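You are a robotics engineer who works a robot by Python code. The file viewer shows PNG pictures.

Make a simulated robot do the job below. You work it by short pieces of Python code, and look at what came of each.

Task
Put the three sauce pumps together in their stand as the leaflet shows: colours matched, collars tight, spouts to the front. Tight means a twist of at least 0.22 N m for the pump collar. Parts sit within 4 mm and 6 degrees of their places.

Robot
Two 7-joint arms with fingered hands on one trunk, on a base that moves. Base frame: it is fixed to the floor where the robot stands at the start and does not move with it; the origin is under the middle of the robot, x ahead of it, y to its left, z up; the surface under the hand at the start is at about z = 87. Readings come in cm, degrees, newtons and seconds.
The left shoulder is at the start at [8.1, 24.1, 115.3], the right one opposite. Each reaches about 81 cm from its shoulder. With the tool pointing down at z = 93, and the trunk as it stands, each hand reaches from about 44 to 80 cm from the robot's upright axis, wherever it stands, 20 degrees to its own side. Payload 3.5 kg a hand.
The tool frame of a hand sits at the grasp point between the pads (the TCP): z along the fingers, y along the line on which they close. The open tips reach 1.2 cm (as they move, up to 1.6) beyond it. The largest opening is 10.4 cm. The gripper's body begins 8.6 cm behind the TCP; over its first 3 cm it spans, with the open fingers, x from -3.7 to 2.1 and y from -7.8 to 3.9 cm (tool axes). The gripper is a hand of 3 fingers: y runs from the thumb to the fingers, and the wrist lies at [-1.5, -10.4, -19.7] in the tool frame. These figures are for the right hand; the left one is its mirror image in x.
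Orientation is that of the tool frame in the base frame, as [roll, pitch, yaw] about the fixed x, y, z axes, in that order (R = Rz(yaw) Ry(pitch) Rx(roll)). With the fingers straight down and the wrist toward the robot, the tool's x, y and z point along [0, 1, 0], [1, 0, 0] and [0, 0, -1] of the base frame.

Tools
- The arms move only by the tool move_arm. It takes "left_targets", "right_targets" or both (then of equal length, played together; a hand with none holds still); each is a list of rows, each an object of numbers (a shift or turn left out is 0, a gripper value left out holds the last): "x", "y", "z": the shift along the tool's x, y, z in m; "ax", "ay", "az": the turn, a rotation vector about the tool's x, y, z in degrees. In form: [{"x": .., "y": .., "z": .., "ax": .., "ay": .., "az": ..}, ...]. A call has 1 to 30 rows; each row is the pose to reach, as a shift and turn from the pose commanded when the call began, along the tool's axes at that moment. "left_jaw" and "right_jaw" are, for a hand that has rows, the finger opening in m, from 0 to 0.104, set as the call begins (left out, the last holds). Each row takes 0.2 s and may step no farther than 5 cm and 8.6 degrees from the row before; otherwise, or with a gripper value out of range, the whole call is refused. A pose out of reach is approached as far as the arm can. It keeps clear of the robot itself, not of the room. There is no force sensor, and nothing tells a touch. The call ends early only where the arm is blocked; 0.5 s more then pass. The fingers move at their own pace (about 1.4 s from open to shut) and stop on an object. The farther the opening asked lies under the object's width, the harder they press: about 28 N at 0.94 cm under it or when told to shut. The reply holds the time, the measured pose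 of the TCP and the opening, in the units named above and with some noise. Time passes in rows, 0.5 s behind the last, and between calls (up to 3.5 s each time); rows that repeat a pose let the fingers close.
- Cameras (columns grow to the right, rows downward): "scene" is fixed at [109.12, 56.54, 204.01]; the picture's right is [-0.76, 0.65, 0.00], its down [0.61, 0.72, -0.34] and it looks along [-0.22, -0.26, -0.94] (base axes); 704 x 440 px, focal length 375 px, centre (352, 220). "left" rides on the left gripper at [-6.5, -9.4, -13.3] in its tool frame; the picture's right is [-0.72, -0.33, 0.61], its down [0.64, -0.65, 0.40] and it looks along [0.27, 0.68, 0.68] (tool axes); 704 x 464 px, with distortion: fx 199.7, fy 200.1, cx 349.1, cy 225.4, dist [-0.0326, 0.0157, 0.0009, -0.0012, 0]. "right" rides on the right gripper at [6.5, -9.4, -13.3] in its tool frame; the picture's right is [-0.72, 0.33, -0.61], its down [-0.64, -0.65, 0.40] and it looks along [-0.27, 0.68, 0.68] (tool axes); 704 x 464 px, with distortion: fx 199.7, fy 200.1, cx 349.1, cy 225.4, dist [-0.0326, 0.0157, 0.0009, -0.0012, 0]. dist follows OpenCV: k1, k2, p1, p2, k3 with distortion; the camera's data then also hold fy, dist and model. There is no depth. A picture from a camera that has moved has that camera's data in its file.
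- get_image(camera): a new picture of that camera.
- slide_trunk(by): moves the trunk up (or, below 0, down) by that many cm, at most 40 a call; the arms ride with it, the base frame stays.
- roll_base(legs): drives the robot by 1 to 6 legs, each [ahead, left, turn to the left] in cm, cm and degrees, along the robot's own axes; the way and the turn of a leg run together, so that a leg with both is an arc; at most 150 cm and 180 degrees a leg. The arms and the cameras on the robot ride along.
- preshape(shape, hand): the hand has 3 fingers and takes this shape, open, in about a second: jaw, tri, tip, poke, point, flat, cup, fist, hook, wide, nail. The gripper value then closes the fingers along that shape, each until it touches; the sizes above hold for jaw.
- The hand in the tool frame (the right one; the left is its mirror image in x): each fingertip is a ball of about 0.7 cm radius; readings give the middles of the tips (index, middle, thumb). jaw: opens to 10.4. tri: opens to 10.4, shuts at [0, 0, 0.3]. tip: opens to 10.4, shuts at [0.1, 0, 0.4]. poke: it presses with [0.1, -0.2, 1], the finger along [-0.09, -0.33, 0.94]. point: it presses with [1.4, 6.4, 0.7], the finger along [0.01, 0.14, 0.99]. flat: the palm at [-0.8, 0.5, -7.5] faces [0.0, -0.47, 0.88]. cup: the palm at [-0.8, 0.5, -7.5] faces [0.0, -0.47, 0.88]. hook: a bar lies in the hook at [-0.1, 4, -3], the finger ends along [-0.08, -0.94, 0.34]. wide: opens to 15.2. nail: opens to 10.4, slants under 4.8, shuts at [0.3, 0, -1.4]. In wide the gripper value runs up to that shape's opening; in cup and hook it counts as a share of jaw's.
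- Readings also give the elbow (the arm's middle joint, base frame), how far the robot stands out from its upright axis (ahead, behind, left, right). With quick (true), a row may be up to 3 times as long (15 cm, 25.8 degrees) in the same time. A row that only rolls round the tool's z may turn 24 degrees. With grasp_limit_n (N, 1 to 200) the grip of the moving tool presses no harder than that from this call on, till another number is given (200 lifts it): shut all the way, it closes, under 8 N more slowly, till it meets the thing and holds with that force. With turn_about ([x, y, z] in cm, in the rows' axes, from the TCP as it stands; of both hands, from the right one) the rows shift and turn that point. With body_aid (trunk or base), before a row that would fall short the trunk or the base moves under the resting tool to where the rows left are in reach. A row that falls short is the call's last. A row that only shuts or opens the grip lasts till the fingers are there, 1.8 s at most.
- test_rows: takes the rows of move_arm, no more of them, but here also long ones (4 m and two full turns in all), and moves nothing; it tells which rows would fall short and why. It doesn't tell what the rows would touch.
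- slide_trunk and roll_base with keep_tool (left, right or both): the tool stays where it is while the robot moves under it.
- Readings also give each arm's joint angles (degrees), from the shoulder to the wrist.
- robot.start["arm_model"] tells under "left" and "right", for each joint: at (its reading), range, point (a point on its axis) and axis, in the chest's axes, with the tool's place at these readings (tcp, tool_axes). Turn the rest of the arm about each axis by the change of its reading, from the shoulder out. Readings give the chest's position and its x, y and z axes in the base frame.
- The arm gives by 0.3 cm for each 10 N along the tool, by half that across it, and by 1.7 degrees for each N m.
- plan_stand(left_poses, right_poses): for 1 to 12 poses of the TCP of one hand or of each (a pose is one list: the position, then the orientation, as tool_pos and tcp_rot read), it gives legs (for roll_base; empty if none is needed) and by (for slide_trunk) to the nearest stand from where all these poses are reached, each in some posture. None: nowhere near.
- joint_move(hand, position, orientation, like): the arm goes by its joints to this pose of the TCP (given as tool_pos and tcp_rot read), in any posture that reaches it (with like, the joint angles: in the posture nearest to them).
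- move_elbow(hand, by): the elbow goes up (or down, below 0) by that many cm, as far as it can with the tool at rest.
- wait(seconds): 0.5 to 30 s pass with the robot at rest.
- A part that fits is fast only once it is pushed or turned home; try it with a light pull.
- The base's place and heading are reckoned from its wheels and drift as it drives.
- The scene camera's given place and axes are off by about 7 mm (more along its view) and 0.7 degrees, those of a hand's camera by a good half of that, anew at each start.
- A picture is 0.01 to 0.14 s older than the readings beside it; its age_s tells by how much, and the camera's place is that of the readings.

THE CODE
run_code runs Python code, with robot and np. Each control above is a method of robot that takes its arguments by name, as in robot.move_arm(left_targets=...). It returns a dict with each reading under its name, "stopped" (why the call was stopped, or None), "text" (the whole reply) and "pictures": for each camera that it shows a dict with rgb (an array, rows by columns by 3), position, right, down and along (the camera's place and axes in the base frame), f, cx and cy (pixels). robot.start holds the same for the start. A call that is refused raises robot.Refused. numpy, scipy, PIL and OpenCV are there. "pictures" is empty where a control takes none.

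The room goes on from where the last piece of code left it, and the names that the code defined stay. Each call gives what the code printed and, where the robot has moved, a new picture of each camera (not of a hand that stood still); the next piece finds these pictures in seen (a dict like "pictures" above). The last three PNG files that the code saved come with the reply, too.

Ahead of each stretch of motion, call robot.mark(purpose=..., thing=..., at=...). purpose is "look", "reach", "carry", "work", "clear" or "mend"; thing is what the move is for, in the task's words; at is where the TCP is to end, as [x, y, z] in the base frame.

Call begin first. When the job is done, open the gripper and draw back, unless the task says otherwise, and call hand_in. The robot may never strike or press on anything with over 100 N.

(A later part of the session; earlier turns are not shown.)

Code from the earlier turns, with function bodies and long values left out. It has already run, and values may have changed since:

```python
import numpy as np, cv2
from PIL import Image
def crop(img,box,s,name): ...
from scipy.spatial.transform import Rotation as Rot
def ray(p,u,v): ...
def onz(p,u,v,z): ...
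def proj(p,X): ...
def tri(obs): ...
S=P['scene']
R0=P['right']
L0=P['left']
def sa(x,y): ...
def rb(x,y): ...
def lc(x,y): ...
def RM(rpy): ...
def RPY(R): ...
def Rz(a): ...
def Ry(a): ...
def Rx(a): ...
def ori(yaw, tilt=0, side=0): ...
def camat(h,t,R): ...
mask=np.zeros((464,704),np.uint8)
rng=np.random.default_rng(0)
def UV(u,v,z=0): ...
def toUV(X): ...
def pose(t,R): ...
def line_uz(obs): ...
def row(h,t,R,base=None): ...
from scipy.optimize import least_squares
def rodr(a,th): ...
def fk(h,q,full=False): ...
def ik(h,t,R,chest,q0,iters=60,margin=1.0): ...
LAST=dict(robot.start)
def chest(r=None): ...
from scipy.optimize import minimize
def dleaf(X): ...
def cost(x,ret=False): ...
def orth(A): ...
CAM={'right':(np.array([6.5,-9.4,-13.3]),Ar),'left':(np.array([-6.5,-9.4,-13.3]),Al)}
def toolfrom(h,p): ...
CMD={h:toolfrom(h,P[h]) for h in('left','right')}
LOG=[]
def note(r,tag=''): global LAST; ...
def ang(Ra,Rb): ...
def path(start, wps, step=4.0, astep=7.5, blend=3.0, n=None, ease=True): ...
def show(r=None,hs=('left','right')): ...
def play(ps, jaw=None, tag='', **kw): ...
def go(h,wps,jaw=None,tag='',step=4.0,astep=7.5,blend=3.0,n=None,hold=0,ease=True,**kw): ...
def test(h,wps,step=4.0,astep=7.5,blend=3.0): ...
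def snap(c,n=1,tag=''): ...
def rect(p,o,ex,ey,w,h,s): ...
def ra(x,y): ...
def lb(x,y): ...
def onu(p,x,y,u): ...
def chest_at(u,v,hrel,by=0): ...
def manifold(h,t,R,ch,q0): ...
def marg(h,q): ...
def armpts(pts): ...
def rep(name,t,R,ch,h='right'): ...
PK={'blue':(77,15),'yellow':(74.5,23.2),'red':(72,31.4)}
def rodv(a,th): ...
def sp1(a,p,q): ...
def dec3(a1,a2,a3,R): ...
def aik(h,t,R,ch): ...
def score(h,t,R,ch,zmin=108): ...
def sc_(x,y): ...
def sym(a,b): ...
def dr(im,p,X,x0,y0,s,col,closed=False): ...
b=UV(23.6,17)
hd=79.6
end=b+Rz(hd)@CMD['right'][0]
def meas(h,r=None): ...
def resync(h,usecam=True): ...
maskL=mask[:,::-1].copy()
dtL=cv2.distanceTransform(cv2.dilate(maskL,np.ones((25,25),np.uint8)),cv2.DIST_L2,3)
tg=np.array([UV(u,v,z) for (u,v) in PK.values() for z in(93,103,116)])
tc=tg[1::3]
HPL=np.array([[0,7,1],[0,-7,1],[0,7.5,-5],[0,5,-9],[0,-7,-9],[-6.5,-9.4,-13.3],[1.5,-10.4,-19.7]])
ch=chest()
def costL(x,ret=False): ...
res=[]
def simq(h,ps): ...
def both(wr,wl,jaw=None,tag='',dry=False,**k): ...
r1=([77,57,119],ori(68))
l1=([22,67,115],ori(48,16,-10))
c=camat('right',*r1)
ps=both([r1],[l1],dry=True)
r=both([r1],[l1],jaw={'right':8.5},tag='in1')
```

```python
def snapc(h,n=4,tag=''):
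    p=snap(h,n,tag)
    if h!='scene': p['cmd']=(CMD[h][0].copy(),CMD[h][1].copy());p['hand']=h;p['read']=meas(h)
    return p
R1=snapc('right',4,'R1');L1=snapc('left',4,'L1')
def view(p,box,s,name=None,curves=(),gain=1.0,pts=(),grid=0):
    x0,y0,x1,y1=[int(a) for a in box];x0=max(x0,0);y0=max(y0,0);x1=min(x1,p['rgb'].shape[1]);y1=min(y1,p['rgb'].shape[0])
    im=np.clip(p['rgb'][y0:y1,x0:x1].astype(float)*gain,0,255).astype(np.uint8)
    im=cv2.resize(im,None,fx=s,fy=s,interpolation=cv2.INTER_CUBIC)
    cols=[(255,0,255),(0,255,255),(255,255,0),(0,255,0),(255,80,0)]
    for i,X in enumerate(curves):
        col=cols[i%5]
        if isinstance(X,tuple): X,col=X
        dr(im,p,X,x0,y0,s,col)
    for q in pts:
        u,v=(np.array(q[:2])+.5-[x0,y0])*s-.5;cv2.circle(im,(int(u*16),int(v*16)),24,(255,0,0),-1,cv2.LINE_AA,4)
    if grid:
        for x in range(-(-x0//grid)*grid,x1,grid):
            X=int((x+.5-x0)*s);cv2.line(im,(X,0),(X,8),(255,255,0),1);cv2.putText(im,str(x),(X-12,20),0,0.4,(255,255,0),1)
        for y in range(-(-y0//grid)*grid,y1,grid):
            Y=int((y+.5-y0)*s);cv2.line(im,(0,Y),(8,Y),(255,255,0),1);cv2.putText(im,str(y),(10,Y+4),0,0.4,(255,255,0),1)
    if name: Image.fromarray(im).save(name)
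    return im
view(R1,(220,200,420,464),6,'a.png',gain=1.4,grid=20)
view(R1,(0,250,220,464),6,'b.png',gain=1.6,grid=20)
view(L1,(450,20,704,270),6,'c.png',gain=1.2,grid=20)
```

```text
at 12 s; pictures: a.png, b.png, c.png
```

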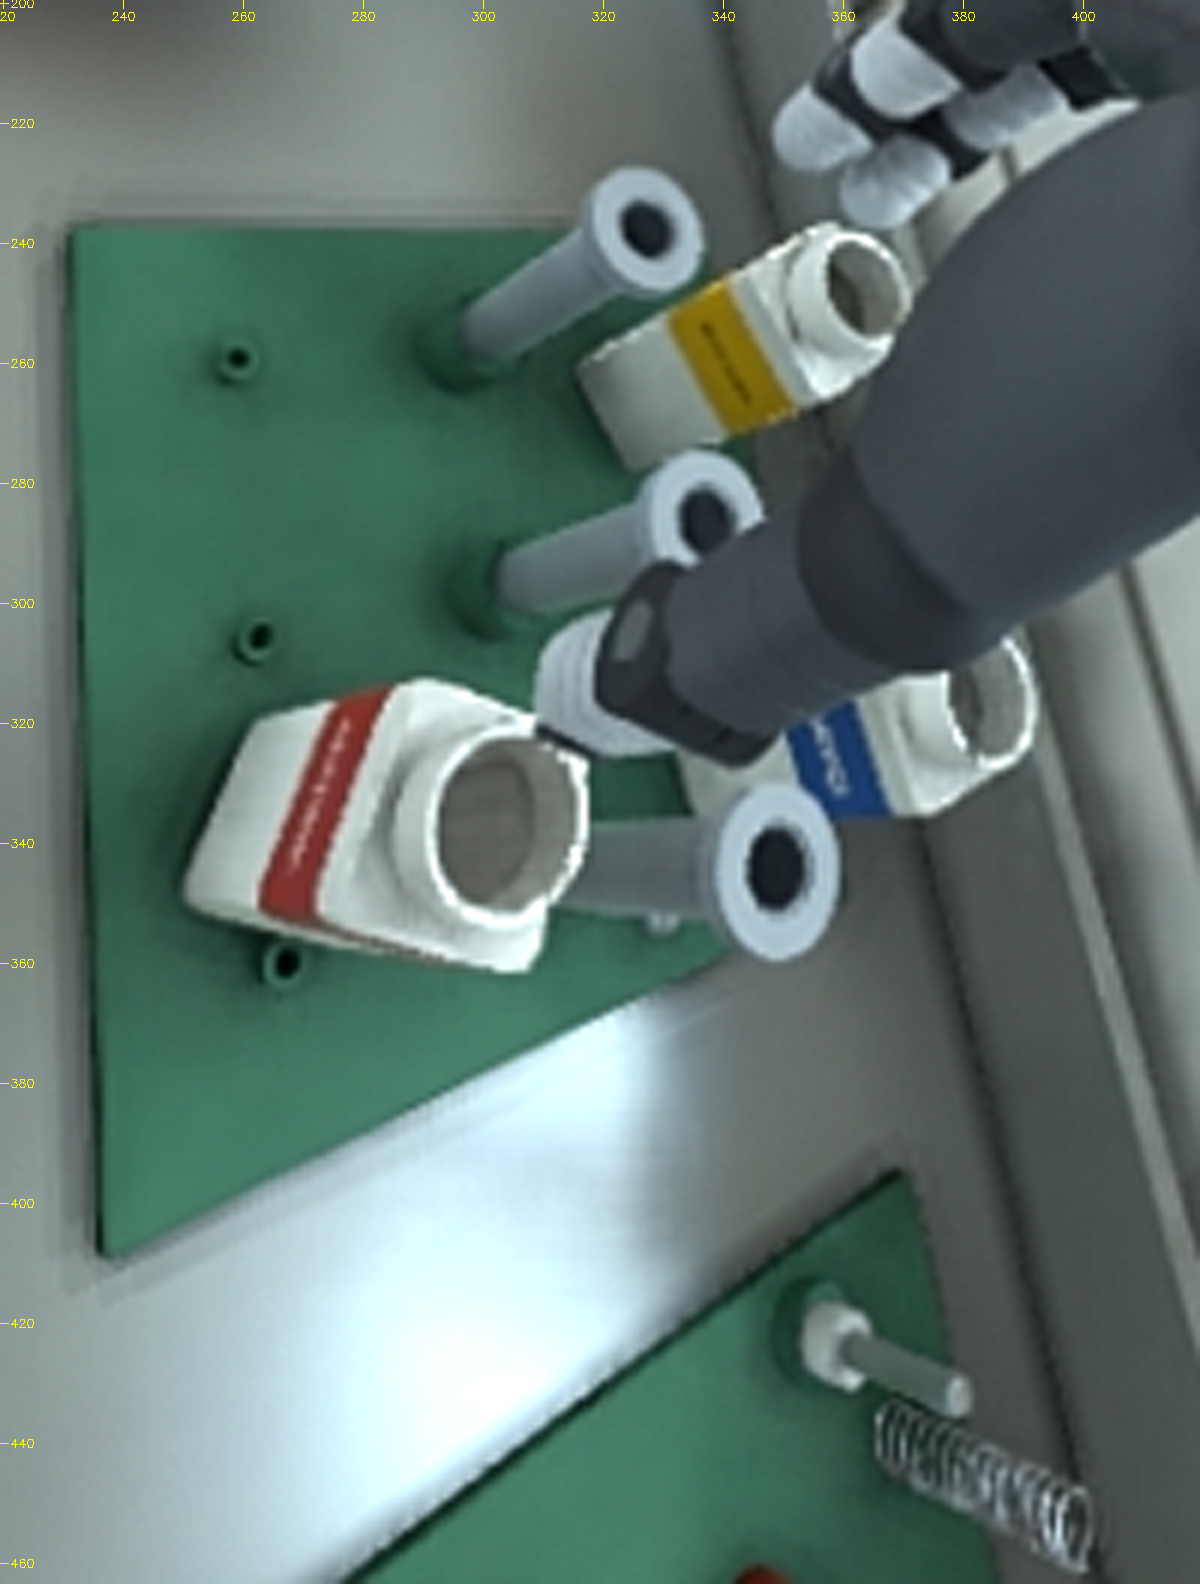

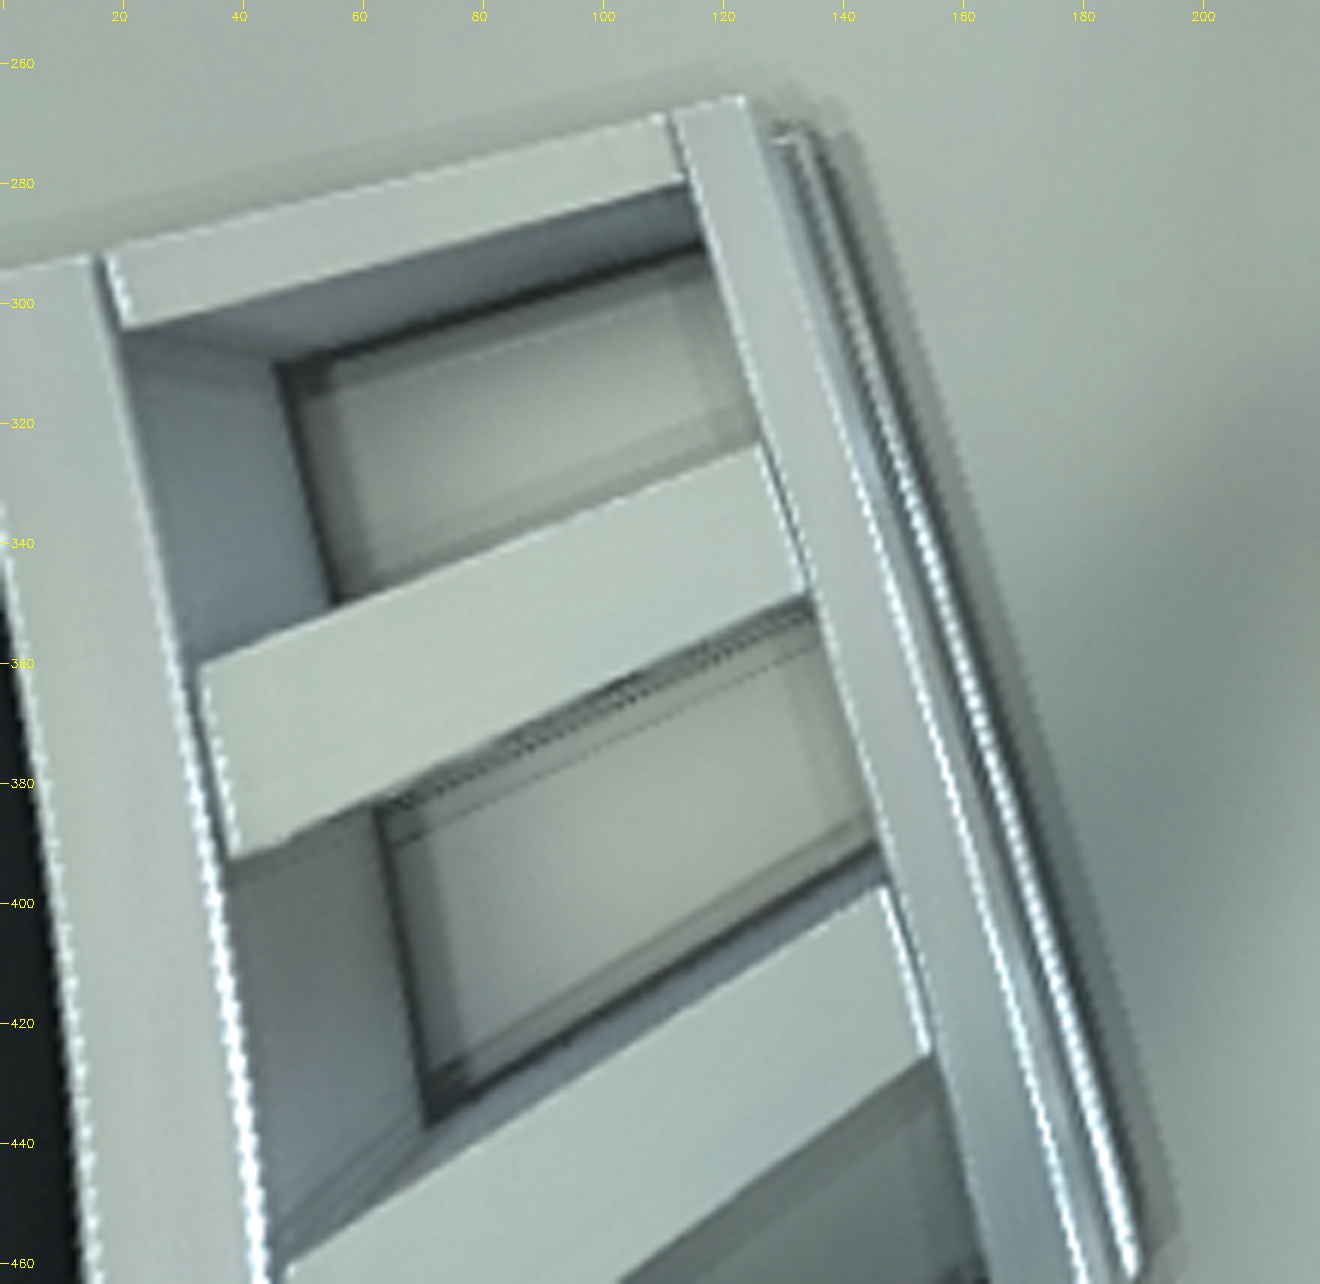

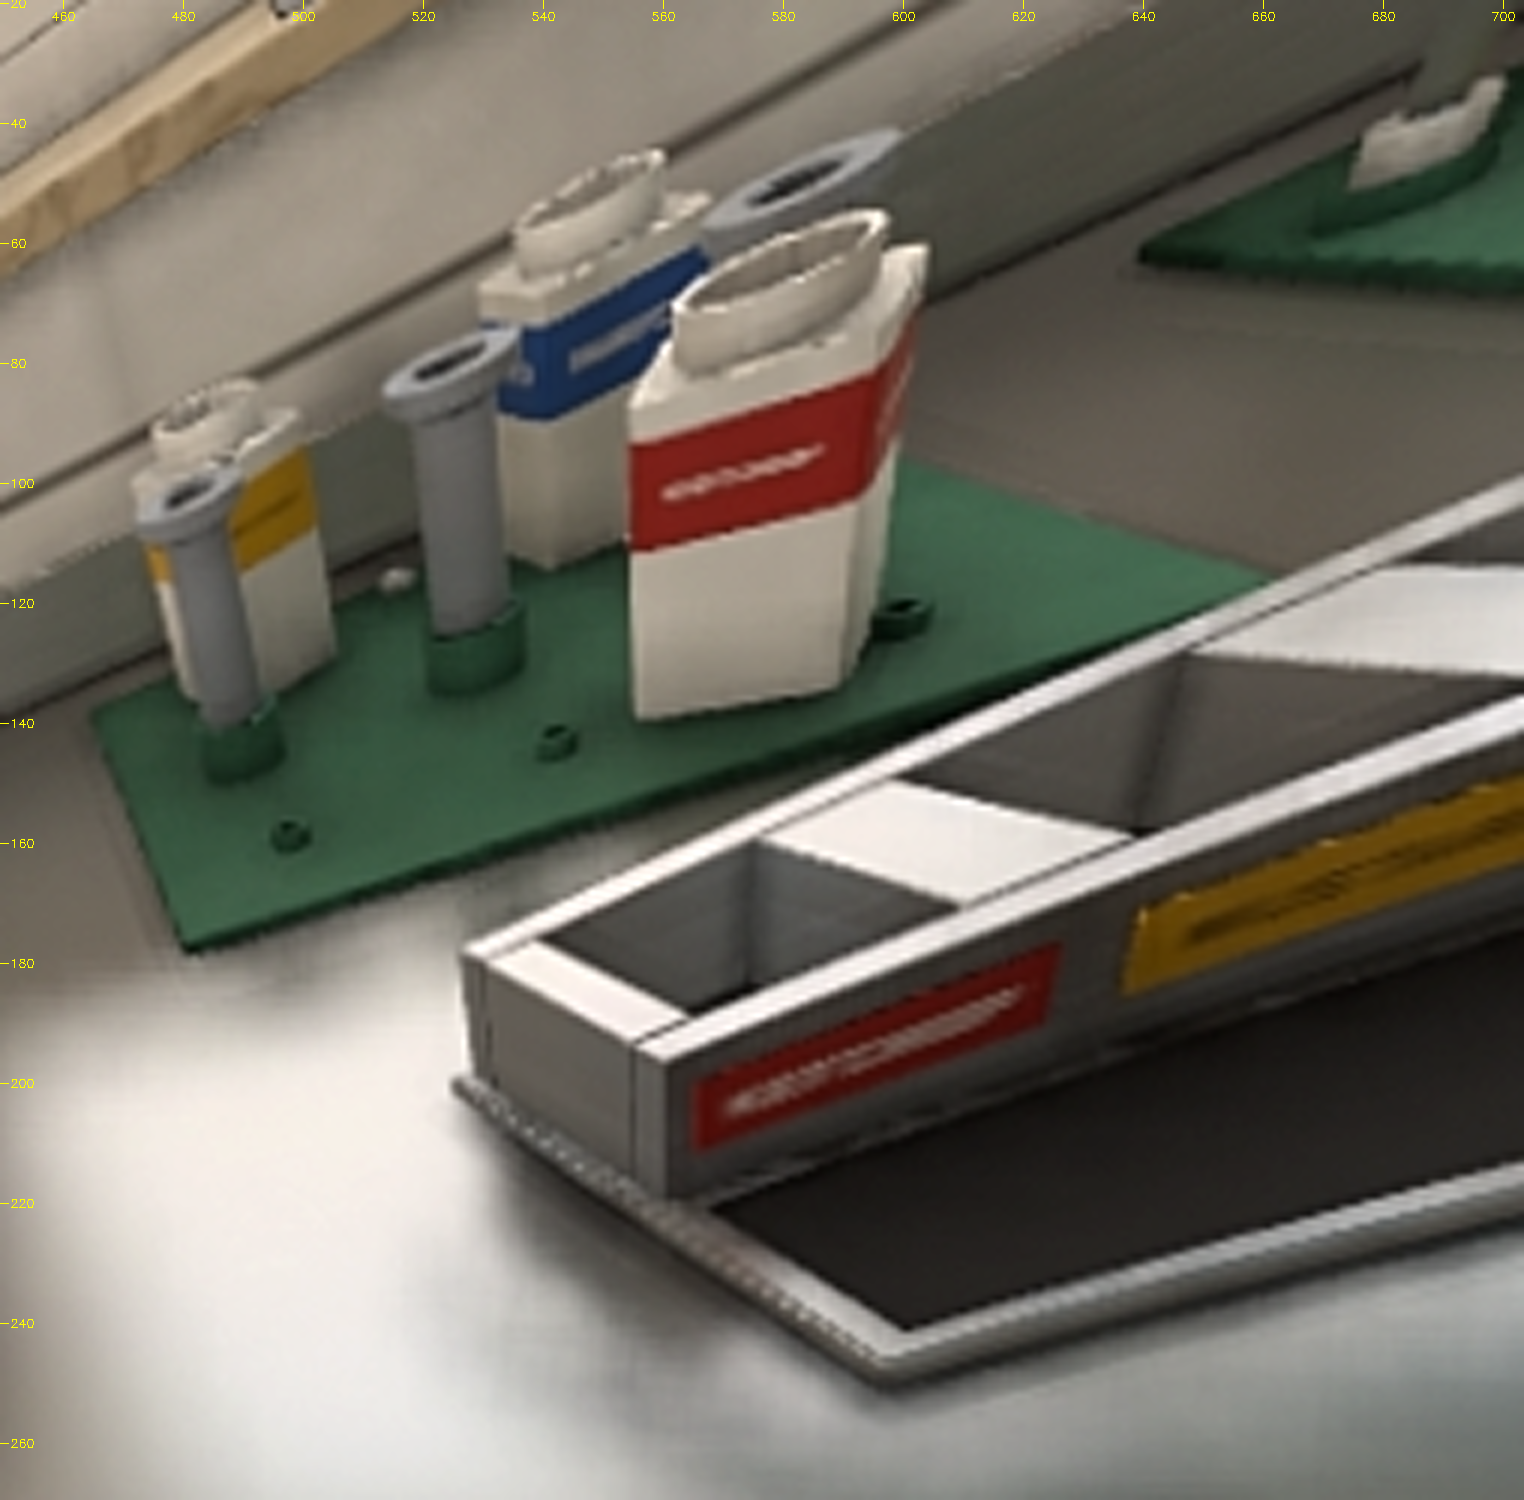

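```python
VIEWS={}
def addview(name,p,hand,epoch,tool=None):
    if hand!='scene' and tool is None:
        t2,R2=toolfrom(hand,p)
        if 'read' in p: tool=((t2+p['read'][0]*2)/3,orth(R2+2*p['read'][1]))
        else: tool=(t2,R2)
    VIEWS[name]=dict(p=p,hand=hand,epoch=epoch,tool=tool,obs={})
def ob(name,org,s,d,sig=0.6):
    for k,(x,y) in d.items(): VIEWS[name]['obs'][k]=(org[0]+(x+.5)/s-.5,org[1]+(y+.5)/s-.5,sig)
R0['read']=meas('right',robot.start);L0['read']=meas('left',robot.start)
addview('S',S,'scene',0);addview('R0',R0,'right',0);addview('L0',L0,'left',0);addview('R1',R1,'right',1);addview('L1',L1,'left',1)
ob('S',(220,170),5,dict(mAnr=(308,110),mAnl=(706,352),mAfl=(468,724),mAfr=(50,452),mBnr=(840,424),mBfr=(604,805),mBnl=(1263,682),mBfl=(1048,1101),col1=(614,357),col2=(478,302),col3=(261,322),cyl1=(821,619),cyl2=(975,714),cyl3=(1135,812),jarR=(953,522),jarB=(768,796),jarY=(1022,934),ring2=(1009,610),ring3=(1147,694),ball1=(720,692),ball2=(661,756),ball3=(840,913),sRF=(890,186),sRB=(862,290),sLB=(1292,402),sLF=(1310,288)))
ob('R0',(0,0),3,dict(mAnr=(965,573),mAnl=(674,410),mAfr=(1002,432),mBnr=(543,337),mBfr=(688,211),col1=(743,388),col2=(841,437),col3=(946,449),cyl1=(567,36),ball1=(622,215),ball2=(658,205),ring2=(329,144),sRF=(517,410),sRB=(538,338)),0.8)
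ob('L0',(270,0),4,dict(mAnr=(712,346),mAnl=(502,641),mAfl=(331,595),mAfr=(490,366),mBnr=(432,736),col1=(482,575),col2=(529,490),col3=(532,397),cyl1=(217,651),cyl2=(155,735),jarR=(231,698),jarB=(157,647),sRF=(553,682),sRB=(466,686),sLB=(330,1000),sLF=(410,1032)),0.7)
ob('R1',(220,200),6,dict(mBnl=(76,227),mBnr=(108,1258),mAfl=(903,1170),cyl3=(646,229),cyl2=(705,515),cyl1=(776,867),jarY=(866,283),jarR=(506,825),jarB=(990,700),ring3=(239,358),ring2=(259,637),ring1=(286,964),ball1=(663,918)),0.4)
ob('R1',(0,250),6,dict(sLB=(745,95),rFL=(118,330),rBL=(690,178),rFR=(192,667),rBR=(762,442),yFL=(228,863),yBL=(812,592),yFR=(279,1268),yBR=(888,884),bBL=(936,1055)),0.7)
ob('L1',(450,20),6,dict(mBnl=(186,942),mBfl=(90,712),mAfl=(1138,250),cyl3=(188,492),cyl2=(450,363),cyl1=(805,175),jarY=(205,408),jarR=(780,262),jarB=(590,196),ring3=(290,828),ring2=(558,735),ring1=(905,605),ball3=(397,578),sLB=(462,951),sLF=(667,1059),rBL=(540,939),rBR=(757,840),rFR=(960,907),rFL=(692,1018),yBL=(897,779),yBR=(1190,651),yFL=(1140,835),bBL=(1400,562)),0.6)
ZG={'mat':['mAnr','mAnl','mAfl','mAfr','mBnr','mBfr','mBnl','mBfl'],'cyl':['cyl1','cyl2','cyl3'],'jar':['jarR','jarY','jarB'],'col':['col1','col2','col3'],'ring':['ring1','ring2','ring3'],'ball':['ball1','ball2','ball3'],'top':['sRF','sRB','sLB','sLF']+[a+b for a in 'ryb' for b in('FL','FR','BL','BR')]}
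TIPOBS=[] # (hand, point in tool frame, u, v, sigma)
CAL={h:np.zeros(6) for h in('left','right','scene')};CUR=1;DRIFT={}
def rv(a): return Rot.from_rotvec(a,degrees=True).as_matrix()
def mkcam(h,t,R,cal=None):
    cal=CAL[h] if cal is None else cal
    c,A=CAM[h];B=R@rv(cal[3:])@A
    return dict(position=np.array(t)+R@(c+cal[:3]),right=B[:,0],down=B[:,1],along=B[:,2],f=199.7,fy=200.1,cx=349.1,cy=225.4,dist=R0['dist'])
def vcam(v,cal,dp,dr_):
    if v['hand']=='scene':
        B=rv(cal[3:])@orth(np.array([S['right'],S['down'],S['along']]).T);c=dict(position=S['position']+cal[:3],right=B[:,0],down=B[:,1],along=B[:,2],f=S['f'],cx=S['cx']-.5,cy=S['cy']-.5)
    else:
        t,R=v['tool'];c=mkcam(v['hand'],t+dp[:3],rv(dp[3:])@R,cal)
    Rd=Rz(dr_[2]);o=np.array([17,23,0.])
    c['position']=Rd@(c['position']-o)+o+[dr_[0],dr_[1],0]
    for k in('right','down','along'): c[k]=Rd@c[k]
    return c
PT={}
def BA(verbose=True):
    global PT
    names=sorted({k for v in VIEWS.values() for k in v['obs']});vs=list(VIEWS);eps=sorted({v['epoch'] for v in VIEWS.values()}-{CUR})
    X0=[]
    for k in names:
        o=[(vcam(v,CAL[v['hand']],np.zeros(6),DRIFT.get(v['epoch'],np.zeros(3))),)+v['obs'][k][:2] for v in VIEWS.values() if k in v['obs']]
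        X0.append(PT[k] if k in PT else tri(o)[0] if len(o)>1 else onz(*o[0],93))
    ix={k:i for i,k in enumerate(names)};nv=len(vs);ne=len(eps)
    def un(x): return dict(zip(('left','right','scene'),x[:18].reshape(3,6))),x[18:18+6*nv].reshape(nv,6),dict(zip(eps,x[18+6*nv:18+6*nv+3*ne].reshape(ne,3))),x[18+6*nv+3*ne:].reshape(-1,3)
    def f(x,rep=False):
        cal,dp,dr_,X=un(x);r=[]
        for i,nm in enumerate(vs):
            v=VIEWS[nm];c=vcam(v,cal[v['hand']],dp[i],dr_.get(v['epoch'],np.zeros(3)));ks=list(v['obs']);O=np.array([v['obs'][k] for k in ks])
            e=proj(c,X[[ix[k] for k in ks]])-O[:,:2];r.append((e/O[:,2:]).ravel())
            if rep:
                v['cam']={**v['p'],**c};print(nm,'rms',np.sqrt((e**2).mean()).round(2),'dp',dp[i],[(k,a.round(1).tolist()) for k,a in zip(ks,e) if np.abs(a).max()>1.3])
        for h,Xt,u,v,sg in TIPOBS: r.append((proj(mkcam(h,np.zeros(3),np.eye(3),cal[h]),Xt)[0]-[u,v])/sg)
        r.append((dp/[.05,.05,.05,.08,.08,.08]).ravel())
        for h in('left','right'): r.append(cal[h]/[.3,.3,.3,.35,.35,.35])
        r.append(cal['scene']/[.6,.6,1.0,.6,.6,.6])
        for e in eps: r.append(dr_[e]/2)
        for g,ks in ZG.items():
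            z=np.array([X[ix[k],2] for k in ks if k in ix])
            if len(z)>1: r.append((z-z.mean())/.03)
        return np.concatenate(r)
    x0=np.r_[CAL['left'],CAL['right'],CAL['scene'],np.zeros(6*nv),np.ravel([DRIFT.get(e,np.zeros(3)) for e in eps]),np.ravel(X0)]
    s=least_squares(f,x0,loss='soft_l1',f_scale=2,x_scale='jac');cal,dp,dr_,X=un(s.x);f(s.x,True)
    sd=np.sqrt(np.diag(np.linalg.pinv(s.jac.T@s.jac)))
    for i,h in enumerate(cal): CAL[h]=cal[h].copy();print(h,cal[h],'+-',sd[6*i:6*i+6])
    DRIFT.clear();DRIFT.update(dr_);print('drift',dr_);PT={k:X[ix[k]] for k in names}
    if verbose:
        for k in names: print(k,PT[k],end='; ')
BA()
```

```text
S rms 0.32 dp [ 0. -0. -0.  0. -0.  0.] []
R0 rms 0.39 dp [-0.01  0.02  0.    0.02  0.02  0.02] []
L0 rms 0.44 dp [ 0.01 -0.02  0.02 -0.02 -0.03 -0.02] []
R1 rms 0.24 dp [ 0.02 -0.   -0.    0.01 -0.03 -0.02] []
L1 rms 0.32 dp [-0.02  0.   -0.01 -0.01  0.03  0.02] []
left [ 0.07 -0.08 -0.3  -0.13  0.02 -0.07] +- [0.23 0.25 0.24 0.18 0.14 0.21]
right [-0.04 -0.18 -0.    0.11 -0.18  0.02] +- [0.26 0.23 0.23 0.18 0.15 0.21]
scene [-0.48 -0.22 -0.51  0.05  0.13  0.32] +- [0.53 0.47 0.62 0.22 0.27 0.25]
drift {0: array([-0.48,  0.82,  0.58])}
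bBL [69.35 42.55 93.83]; ball1 [95.87 49.76 88.94]; ball2 [101.07  50.45  88.94]; ball3 [98.67 63.79 88.94]; col1 [87.99 29.85 90.33]; col2 [92.43 21.51 90.33]; col3 [103.84  13.91  90.33]; cyl1 [ 90.64  51.15 102.36]; cyl2 [ 87.58  60.23 102.36]; cyl3 [ 84.61  69.   102.36]; jarB [ 98.88  56.32 102.93]; jarR [ 81.97  51.81 102.94]; jarY [ 93.5   69.61 102.95]; mAfl [108.75  41.45  87.73]; mAfr [119.14  11.41  87.74]; mAnl [82.67 32.39 87.73]; mAnr [92.65  2.6  87.74]; mBfl [96.11 78.76 87.74]; mBfr [105.41  50.41  87.74]; mBnl [70.03 69.88 87.74]; mBnr [79.46 41.75 87.74]; rBL [58.85 57.22 93.83]; rBR [62.17 52.49 93.83]; rFL [54.11 53.94 93.84]; rFR [57.51 49.22 93.84]; ring1 [82.28 48.33 88.97]; ring2 [79.21 57.3  88.96]; ring3 [76.26 66.25 88.96]; sLB [58.8  59.06 93.83]; sLF [52.51 54.47 93.83]; sRB [74.05 37.17 93.83]; sRF [68.13 32.92 93.83]; yBL [64.12 49.88 93.83]; yBR [67.42 45.2  93.83]; yFL [59.39 46.63 93.84]; yFR [62.78 41.91 93.83];
at 12 s; pictures: none, as the robot has not moved
```

```python
from scipy.ndimage import map_coordinates,gaussian_filter
def cal(p,use='mix'):
    h=p['hand'];t2,R2=toolfrom(h,p)
    t,R=((t2+2*p['read'][0])/3,orth(R2+2*p['read'][1])) if use=='mix' else p['cmd']
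    return {**p,**mkcam(h,t,R),'tool':(t,R)}
def circ(c,r,R=np.eye(3),a0=0,a1=360,n=48):
    a=np.radians(np.linspace(a0,a1,n));return np.array(c)+np.c_[r*np.cos(a),r*np.sin(a),0*a]@R.T
def seg(a,b,n=14): return np.linspace(np.array(a,float),np.array(b,float),n)
def sil(p,a,b,r,n=14):
    a=np.array(a,float);b=np.array(b,float);ax=(b-a)/np.linalg.norm(b-a);d=p['position']-a;d-=ax*(d@ax);D=np.linalg.norm(d);d/=D;s=np.cross(ax,d)
    c=r/D;return [seg(a+r*(c*d+k*np.sqrt(1-c*c)*s),b+r*(c*d+k*np.sqrt(1-c*c)*s),n) for k in(1,-1)]
def prep(p):
    if 'f32' not in p: p['f32']=gaussian_filter(p['rgb'].astype(np.float32),(0.5,0.5,0))
    return p['f32']
def normals(p,cs):
    U=[];N=[]
    for X in cs:
        uv=proj(p,X);d=np.gradient(uv,axis=0);d/=np.linalg.norm(d,axis=1)[:,None]+1e-9;U.append(uv);N.append(np.c_[d[:,1],-d[:,0]])
    return np.vstack(U),np.vstack(N)
def efit(views,model,x0,free=None,rngs=(3,2,1.5,1.2),thr=6,prior=None,quiet=False):
    x=np.array(x0,float);free=np.arange(len(x)) if free is None else np.array(free);xi=x.copy()
    for rg in rngs:
        T=[]
        for p in views:
            im=prep(p);uv,N=normals(p,model(x,p));s=np.arange(-rg-1,rg+1.01,0.25);Q=uv[:,None]+N[:,None]*s[None,:,None]
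            v=np.stack([map_coordinates(im[...,c],[Q[...,1],Q[...,0]],order=3,prefilter=False,mode='nearest') for c in range(3)],-1)
            g=np.linalg.norm(v[:,4:]-v[:,:-4],axis=2)/1.73;sg=s[2:-2];gw=g*np.exp(-sg**2/(2*(1.5*rg)**2))
            pk=np.zeros_like(g,bool);pk[:,1:-1]=(g[:,1:-1]>=g[:,2:])&(g[:,1:-1]>=g[:,:-2]);i=np.clip(np.argmax(gw*pk,1),1,len(sg)-2);k=np.arange(len(i))
            a,b,c=g[k,i-1],g[k,i],g[k,i+1];off=sg[i]+0.25*np.clip(0.5*(a-c)/(a-2*b+c-1e-9),-1,1)
            ok=pk[k,i]&(b>thr)&(uv>2).all(1)&(uv[:,0]<im.shape[1]-3)&(uv[:,1]<im.shape[0]-3)
            if 'occ' in p:
                ui=np.clip(uv.round().astype(int),0,[im.shape[1]-1,im.shape[0]-1]);ok&=p['occ'][ui[:,1],ui[:,0]]==0
            T.append((uv+N*off[:,None],N,ok,np.minimum(1,np.sqrt(b/25))))
        def f(y):
            xx=x.copy();xx[free]=y;r=[(((proj(p,np.vstack(model(xx,p)))-q)*N).sum(1)*w)[ok] for p,(q,N,ok,w) in zip(views,T)]
            if prior is not None: r.append((xx-xi)/np.array(prior)*0.5)
            return np.concatenate(r)
        s=least_squares(f,x[free],loss='cauchy',f_scale=0.4);x[free]=s.x
    if not quiet: print('fit',x.round(3).tolist(),'n',len(s.fun),'mad',np.median(np.abs(s.fun)).round(2),'sd',(0.5*np.sqrt(np.diag(np.linalg.pinv(s.jac.T@s.jac)))).round(3).tolist())
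    efit.T=T
    return x
def occl(p,*polys,org=(0,0),s=1):
    m=p.get('occ',np.zeros(p['rgb'].shape[:2],np.uint8))
    for q in polys: cv2.fillPoly(m,[np.round(np.array(org)+np.array(q)/s).astype(np.int32)],1)
    p['occ']=m
JD=dict(a=2.7,rc=0.5,zb=-15.2,l0=-7.2,l1=-3.2,sh=-2.0,ro=2.1,ri=1.8)
def jarcurves(top,R,p,J=JD,vis=None,bottom=True,rim=True):
    a=J['a'];b=a-J['rc'];cs=[];loc=R.T@(p['position']-top)
    if vis is None: vis=[(Rz(90*k).T@loc)[0]>a+1.5 for k in range(4)]
    for k in range(4):
        Rk=R@Rz(90*k)
        if vis[k]:
            for z in [J['l0'],J['l1']]+([J['zb']] if bottom else []): cs.append(top+seg([a,-b,z],[a,b,z],12)@Rk.T)
        if vis[k]!=vis[(k+1)%4]:
            s=sil(p,top+Rk@[b,b,J['zb']+.5],top+Rk@[b,b,J['sh']-.3],J['rc'],24);cs.append(s[0] if vis[k] else s[1])
    if rim: cs.append(circ(top,J['ri'],R,n=30))
    return cs
def jarvis(top,R,p): 
    loc=R.T@(p['position']-top);return [(Rz(90*k).T@loc)[0]>JD['a']+1.5 for k in range(4)]
cR1=cal(R1);cL1=cal(L1)
for nm,pts in {'Ytop':((728,276),(800,412)),'Ybot':((667,318),(733,437)),'Rtop':((392,688),(313,920)),'Rbot':((333,703),(260,912))}.items():
    z=99.7 if 'top' in nm else 95.7;A,B=[onz(cR1,220+x/6,200+y/6,z) for x,y in pts];print(nm,A,B,np.linalg.norm(A-B),np.degrees(np.arctan2(*(B-A)[1::-1]))%90)
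JY={'jarR':88,'jarY':47,'jarB':22}
for p,box,nm in((cR1,(240,220,400,380),'a.png'),(cL1,(460,35,620,150),'b.png')):
    view(p,box,8,nm,[(c,(255,0,255)) for k in JY for c in jarcurves(PT[k],Rz(JY[k]),p)],1.3)
```

```text
Ytop [89.81 69.87 99.7 ] [93.3  65.54 99.7 ] 5.561051551789311 38.904639000923396
Ybot [89.81 69.54 95.7 ] [93.22 65.58 95.7 ] 5.221541541984239 40.70339183091074
Rtop [79.92 54.82 99.7 ] [79.01 49.69 99.7 ] 5.212813729613166 79.97963380148556
Rbot [79.84 54.77 95.7 ] [79.04 49.74 95.7 ] 5.100891028596458 80.96074028542009
at 12 s; pictures: a.png, b.png
```

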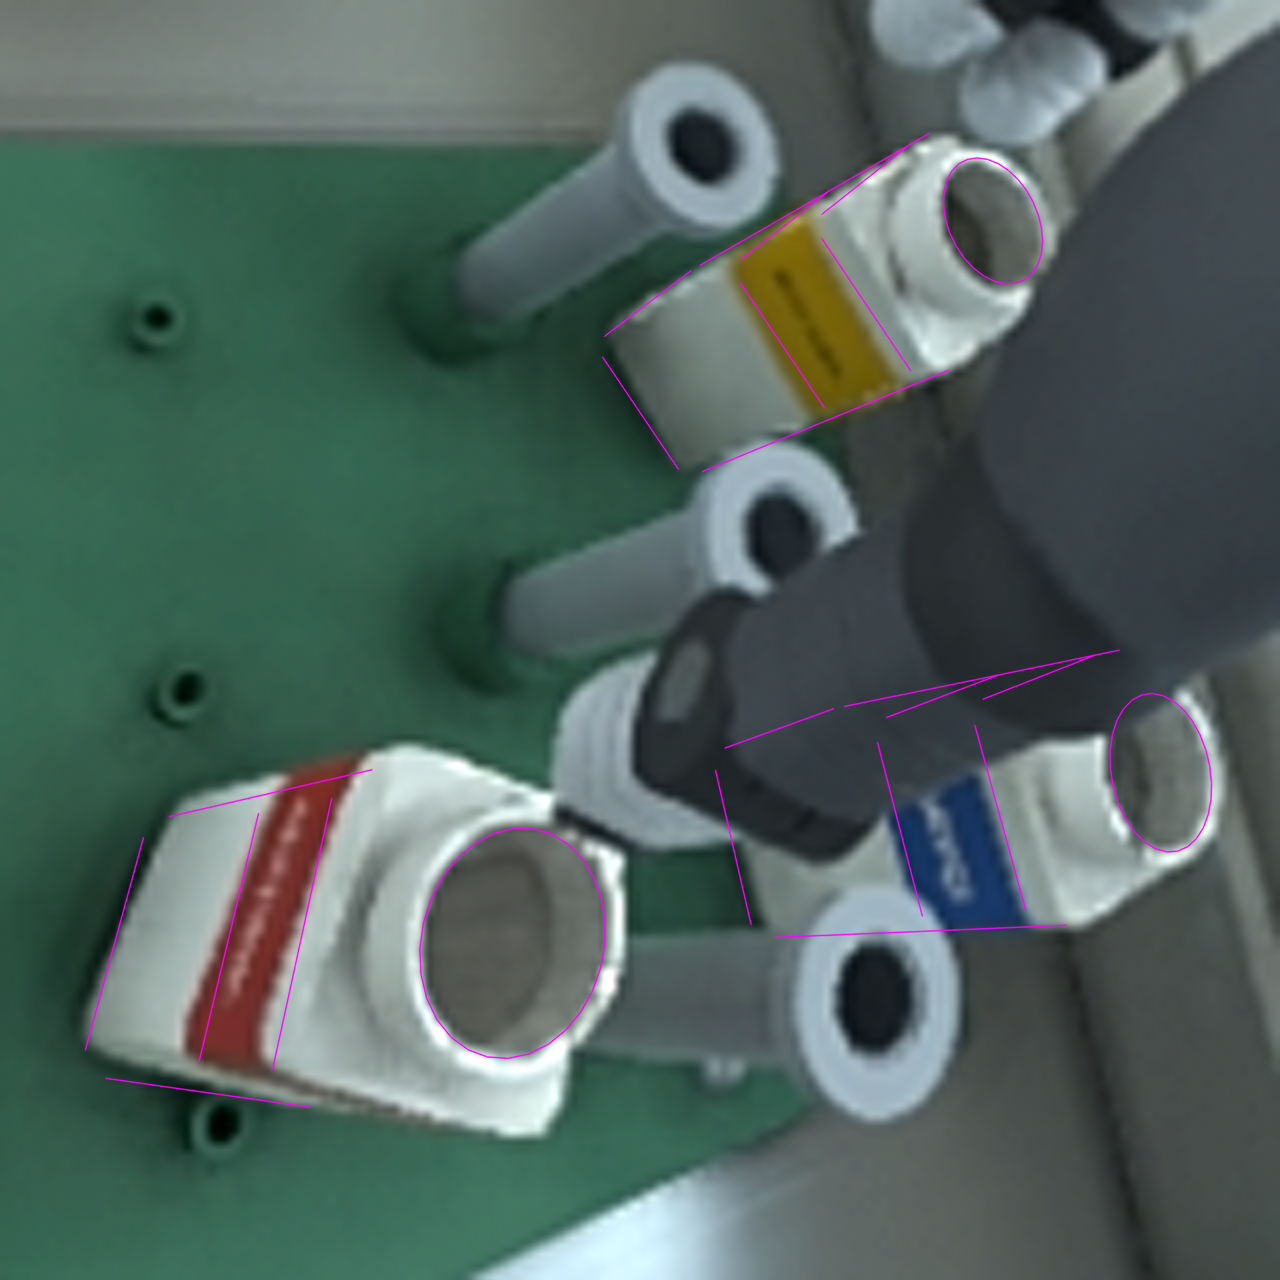

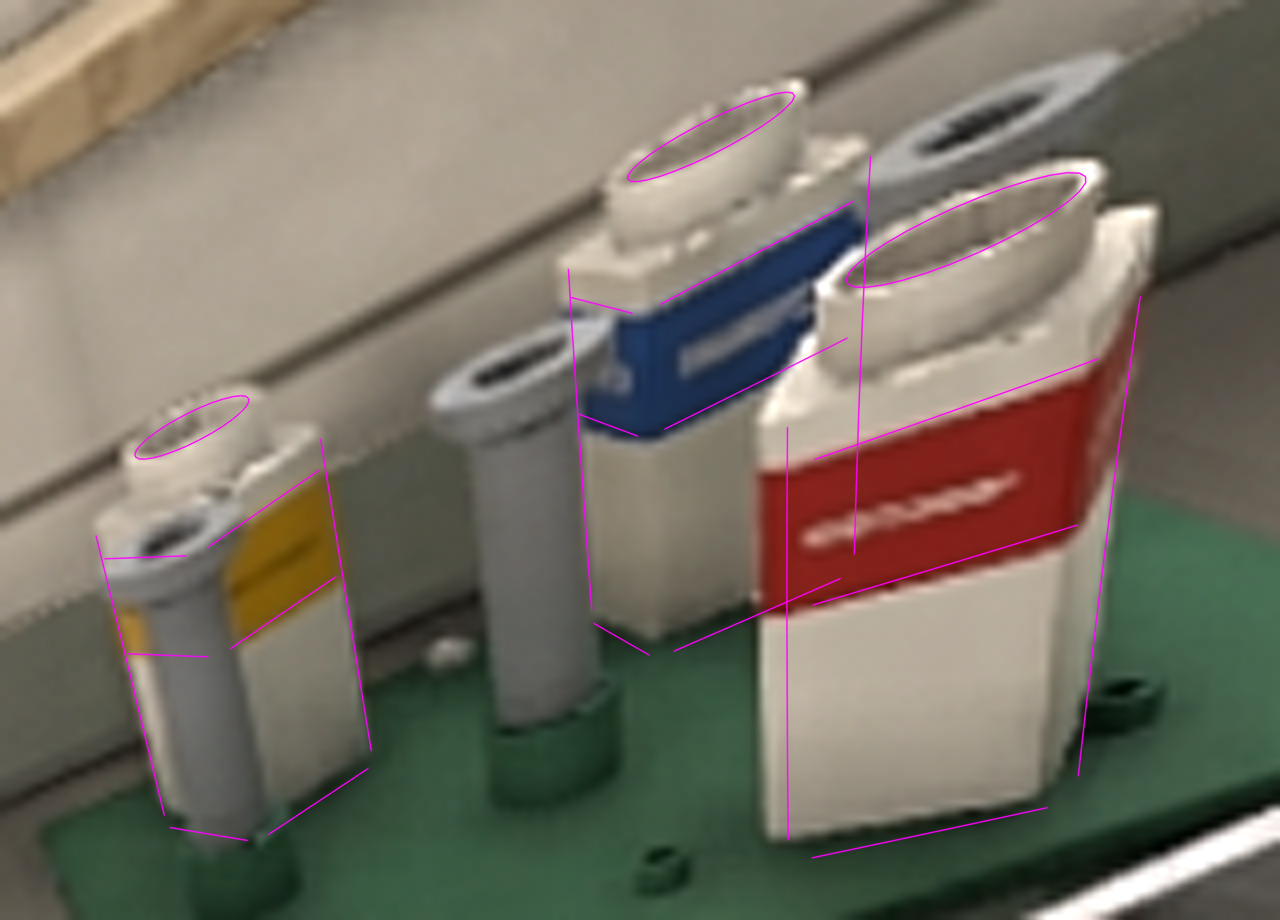

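```python
occl(cR1,[(540,700),(640,640),(720,580),(870,520),(900,460),(1040,300),(1150,130),(1280,20),(1280,620),(1180,700),(1040,750),(890,830),(830,875),(650,860),(550,830)],[(690,560),(700,470),(770,430),(860,490),(860,540)],[(780,990),(830,880),(930,880),(970,1000),(920,1130),(820,1110)],org=(240,220),s=8)
occl(cL1,[(95,570),(200,490),(250,510),(235,600),(270,860),(180,860),(140,620)],[(430,390),(590,305),(625,330),(590,440),(560,440)],org=(460,35),s=8)
ks=['jarR','jarY','jarB'];JY={'jarR':80,'jarY':40,'jarB':17}
def m3(x,p):
    J=dict(JD,a=x[10],zb=x[11],l0=x[12],l1=x[13],ri=x[14],rc=x[15]);cs=[]
    for i,k in enumerate(ks):
        if k=='jarB' and p is cL1: 
            c=jarcurves(np.r_[x[3*i:3*i+2],x[9]],Rz(x[3*i+2]),p,J,jarvis(PT[k],Rz(JY[k]),p));cs+=[a for a in c if proj(p,a)[:,0].max()<552 or len(a)==30];continue
        cs+=jarcurves(np.r_[x[3*i:3*i+2],x[9]],Rz(x[3*i+2]),p,J,jarvis(PT[k],Rz(JY[k]),p))
    return cs
x0=np.r_[np.ravel([[*PT[k][:2],JY[k]] for k in ks]),102.94,2.7,-14.8,-7.6,-3.6,1.8,0.5]
x=efit([cR1,cL1],m3,x0,prior=[1,1,10]*3+[1]*7)
for p,box,nm in((cR1,(240,220,400,380),'a.png'),(cL1,(460,35,620,150),'b.png')):
    view(p,box,8,nm,[(c,(255,0,255)) for c in m3(x,p)],1.3)
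xj=x
print([ (np.degrees(np.arctan2(*(PT[a]-PT[b])[1::-1]))) for a,b in(('sLB','sRB'),('rBL','bBL'),('rFL','yFR'))])
```

```text
fit [82.073, 51.978, 79.259, 93.477, 69.576, 42.187, 98.902, 56.355, 23.69, 103.112, 2.834, -14.687, -7.611, -3.499, 2.044, 0.966] n 593 mad 0.17 sd [0.024, 0.014, 0.411, 0.038, 0.021, 0.947, 0.044, 0.029, 1.601, 0.022, 0.016, 0.041, 0.035, 0.032, 0.019, 0.091]
[np.float64(124.85978444824657), np.float64(125.58450912869678), np.float64(125.79485517976978)]
at 12 s; pictures: a.png, b.png
```

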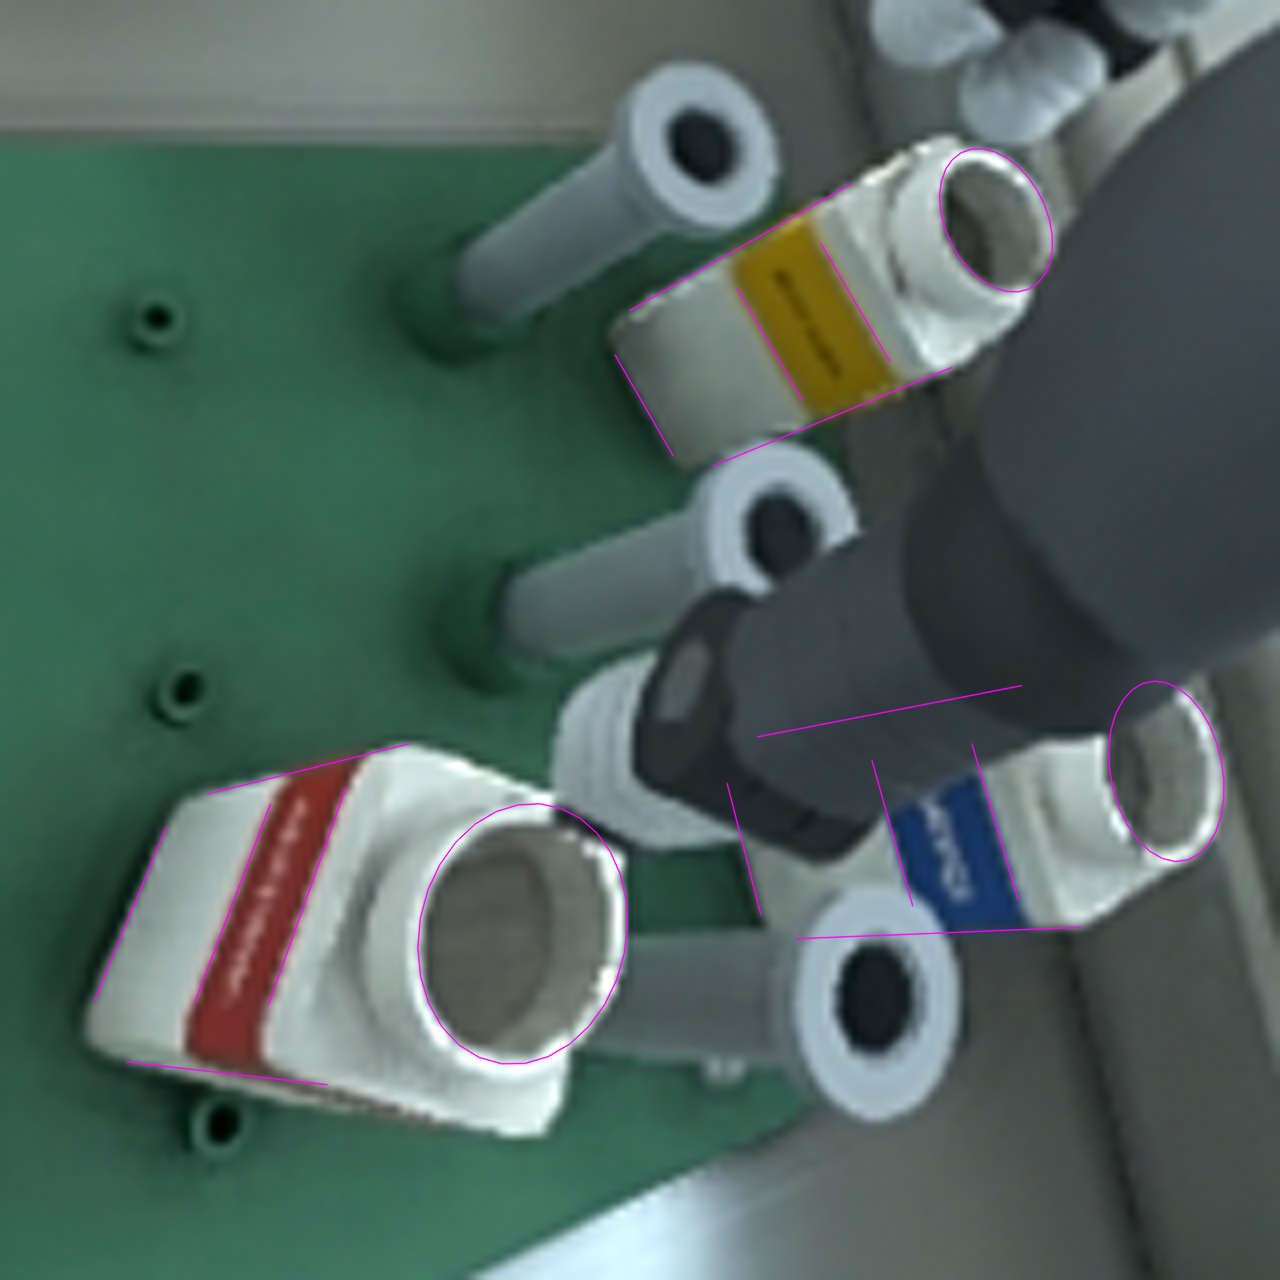

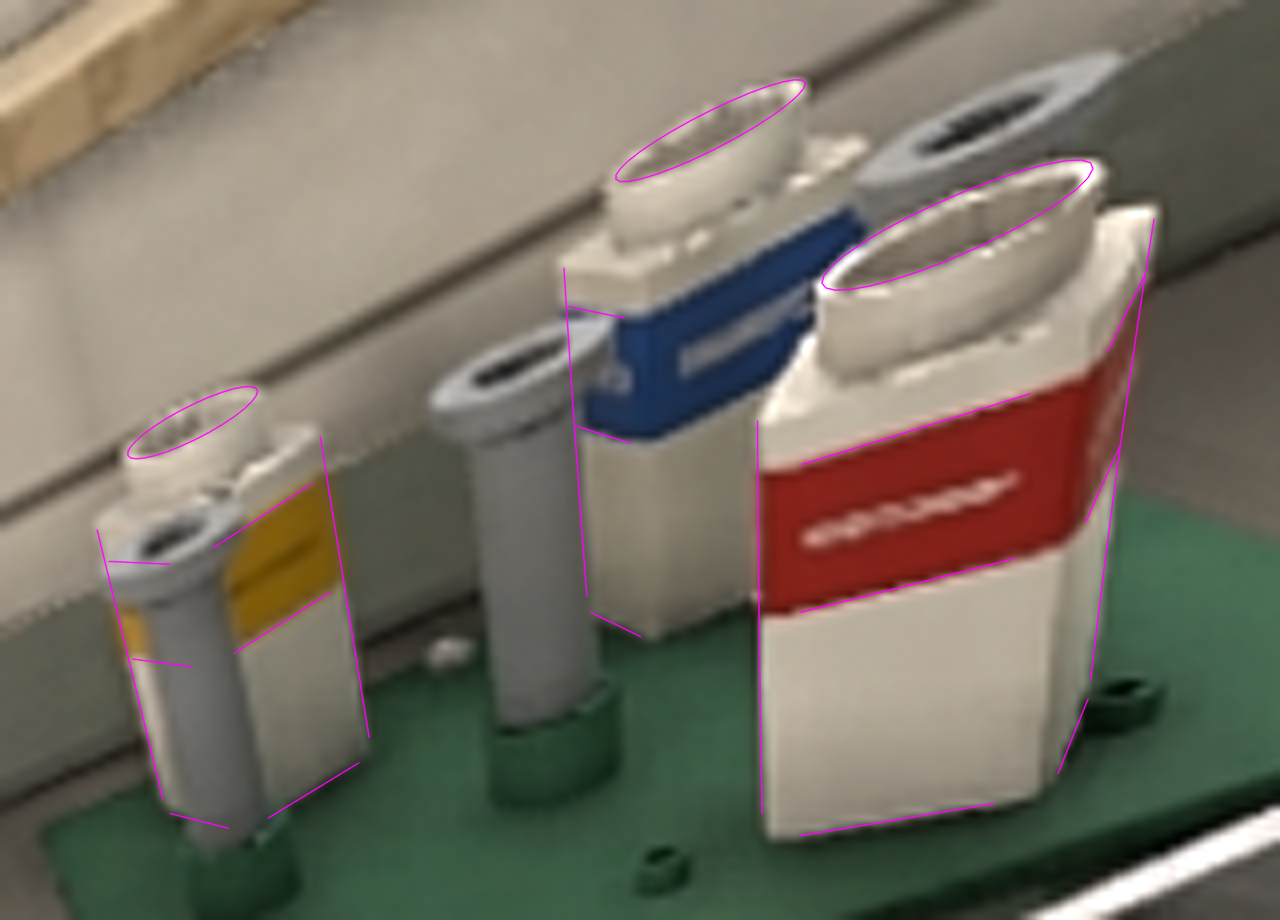

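```python
JD.update(a=2.8,zb=-14.6,l0=-7.5,l1=-3.4,rc=0.85,ri=1.8)
r2=([93.48,69.58,105],ori(42.2));l2=([54,67,108.5],ori(15,32,-20))
test('right',[r2]);test('left',[l2])
Q,E,d=aik('left',*CMD['left'],chest());print(d)
for q,e in zip(Q,E): print(q.round(0),e.round(0))
Q,E,d=aik('left',*l2,chest());print(d)
for q,e in list(zip(Q,E))[::2]: print(q.round(0),e.round(0))
```

```text
8 every row is in reach
10 left hand would fall short: row 3, 4, 5, 6, 7, 8, 9, 10 (row 3: joint 2 at its end (1 is at the shoulder); short by 0.9 cm and 1.0 degrees; another posture of the arm reaches the last pose; with body_aid the robot looks for a place from which the rows are in reach)
30.43226004090707
[133.  44. -91. 129.  80. -56.  68.] [-20.  59. 128.]
[139.  44. -98. 129.  81. -51.  69.] [-20.  58. 130.]
[ 144.   43. -104.  129.   82.  -47.   70.] [-20.  57. 131.]
[ 150.   42. -110.  129.   83.  -42.   71.] [-20.  55. 133.]
[ 155.   40. -116.  129.   85.  -38.   72.] [-19.  54. 135.]
[ 160.   38. -122.  129.   86.  -33.   72.] [-19.  53. 136.]
[ 165.   35. -127.  129.   88.  -28.   73.] [-18.  51. 138.]
[ 169.   33. -132.  129.   89.  -24.   73.] [-17.  50. 139.]
[  78.   13.  -27.  129.   56. -112.   46.] [ -5.  65. 107.]
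[  80.   17.  -30.  129.   58. -108.   49.] [ -7.  65. 108.]
[  83.   20.  -34.  129.   61. -104.   51.] [ -8.  65. 109.]
[  86.   24.  -37.  129.   63. -100.   54.] [-10.  65. 110.]
[ 89.  27. -41. 129.  65. -96.  56.] [-12.  65. 112.]
[ 92.  31. -45. 129.  67. -92.  57.] [-13.  65. 113.]
[ 96.  33. -50. 129.  69. -87.  59.] [-14.  65. 115.]
[100.  36. -54. 129.  71. -83.  61.] [-16.  64. 117.]
[104.  39. -60. 129.  73. -79.  62.] [-17.  64. 119.]
[109.  41. -65. 129.  74. -74.  64.] [-18.  63. 120.]
[115.  42. -71. 129.  76. -70.  65.] [-18.  62. 122.]
[121.  43. -78. 129.  77. -65.  66.] [-19.  61. 124.]
[126.  44. -84. 129.  78. -61.  67.] [-19.  60. 126.]
[-47. 136.  89. 129.  80. -56.  68.] [-20.  59. 128.]
[-41. 136.  82. 129.  81. -51.  69.] [-20.  58. 130.]
[-36. 137.  76. 129.  82. -47.  70.] [-20.  57. 131.]
[-30. 138.  70. 129.  83. -42.  71.] [-20.  55. 133.]
[-25. 140.  64. 129.  85. -38.  72.] [-19.  54. 135.]
[-20. 142.  58. 129.  86. -33.  72.] [-19.  53. 136.]
[-15. 145.  53. 129.  88. -28.  73.] [-18.  51. 138.]
[-65. 138. 109. 129.  76. -70.  65.] [-18.  62. 122.]
[-59. 137. 102. 129.  77. -65.  66.] [-19.  61. 124.]
[-54. 136.  96. 129.  78. -61.  67.] [-19.  60. 126.]
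51.841865002791224
[100.  -7. -83.  66. 106. -26.  -2.] [  7.  64. 115.]
[105.  -7. -91.  66. 119. -21.  -7.] [  7.  64. 118.]
[110.  -7. -99.  66. 138. -16. -18.] [  7.  64. 120.]
[ 120.  -10. -115.   66. -164.  -14.  -61.] [  8.  62. 124.]
[ 125.  -13. -122.   66. -137.  -17.  -80.] [  9.  61. 126.]
[ 129.  -16. -130.   66. -119.  -21.  -91.] [ 10.  59. 128.]
[ 133.  -19. -137.   66. -106.  -26.  -96.] [ 11.  58. 129.]
[ 73. -22. -38.  66.  60. -59.  -8.] [ 13.  59. 105.]
[ 76. -18. -45.  66.  66. -54.  -5.] [ 11.  60. 106.]
[ 80. -15. -52.  66.  73. -48.  -2.] [ 10.  61. 107.]
[ 85. -12. -60.  66.  80. -43.  -1.] [  9.  62. 109.]
[ 90.  -9. -68.  66.  87. -37.   0.] [  8.  63. 111.]
[ 95.  -8. -75.  66.  96. -32.   0.] [  7.  64. 113.]
at 12 s; pictures: scene
```

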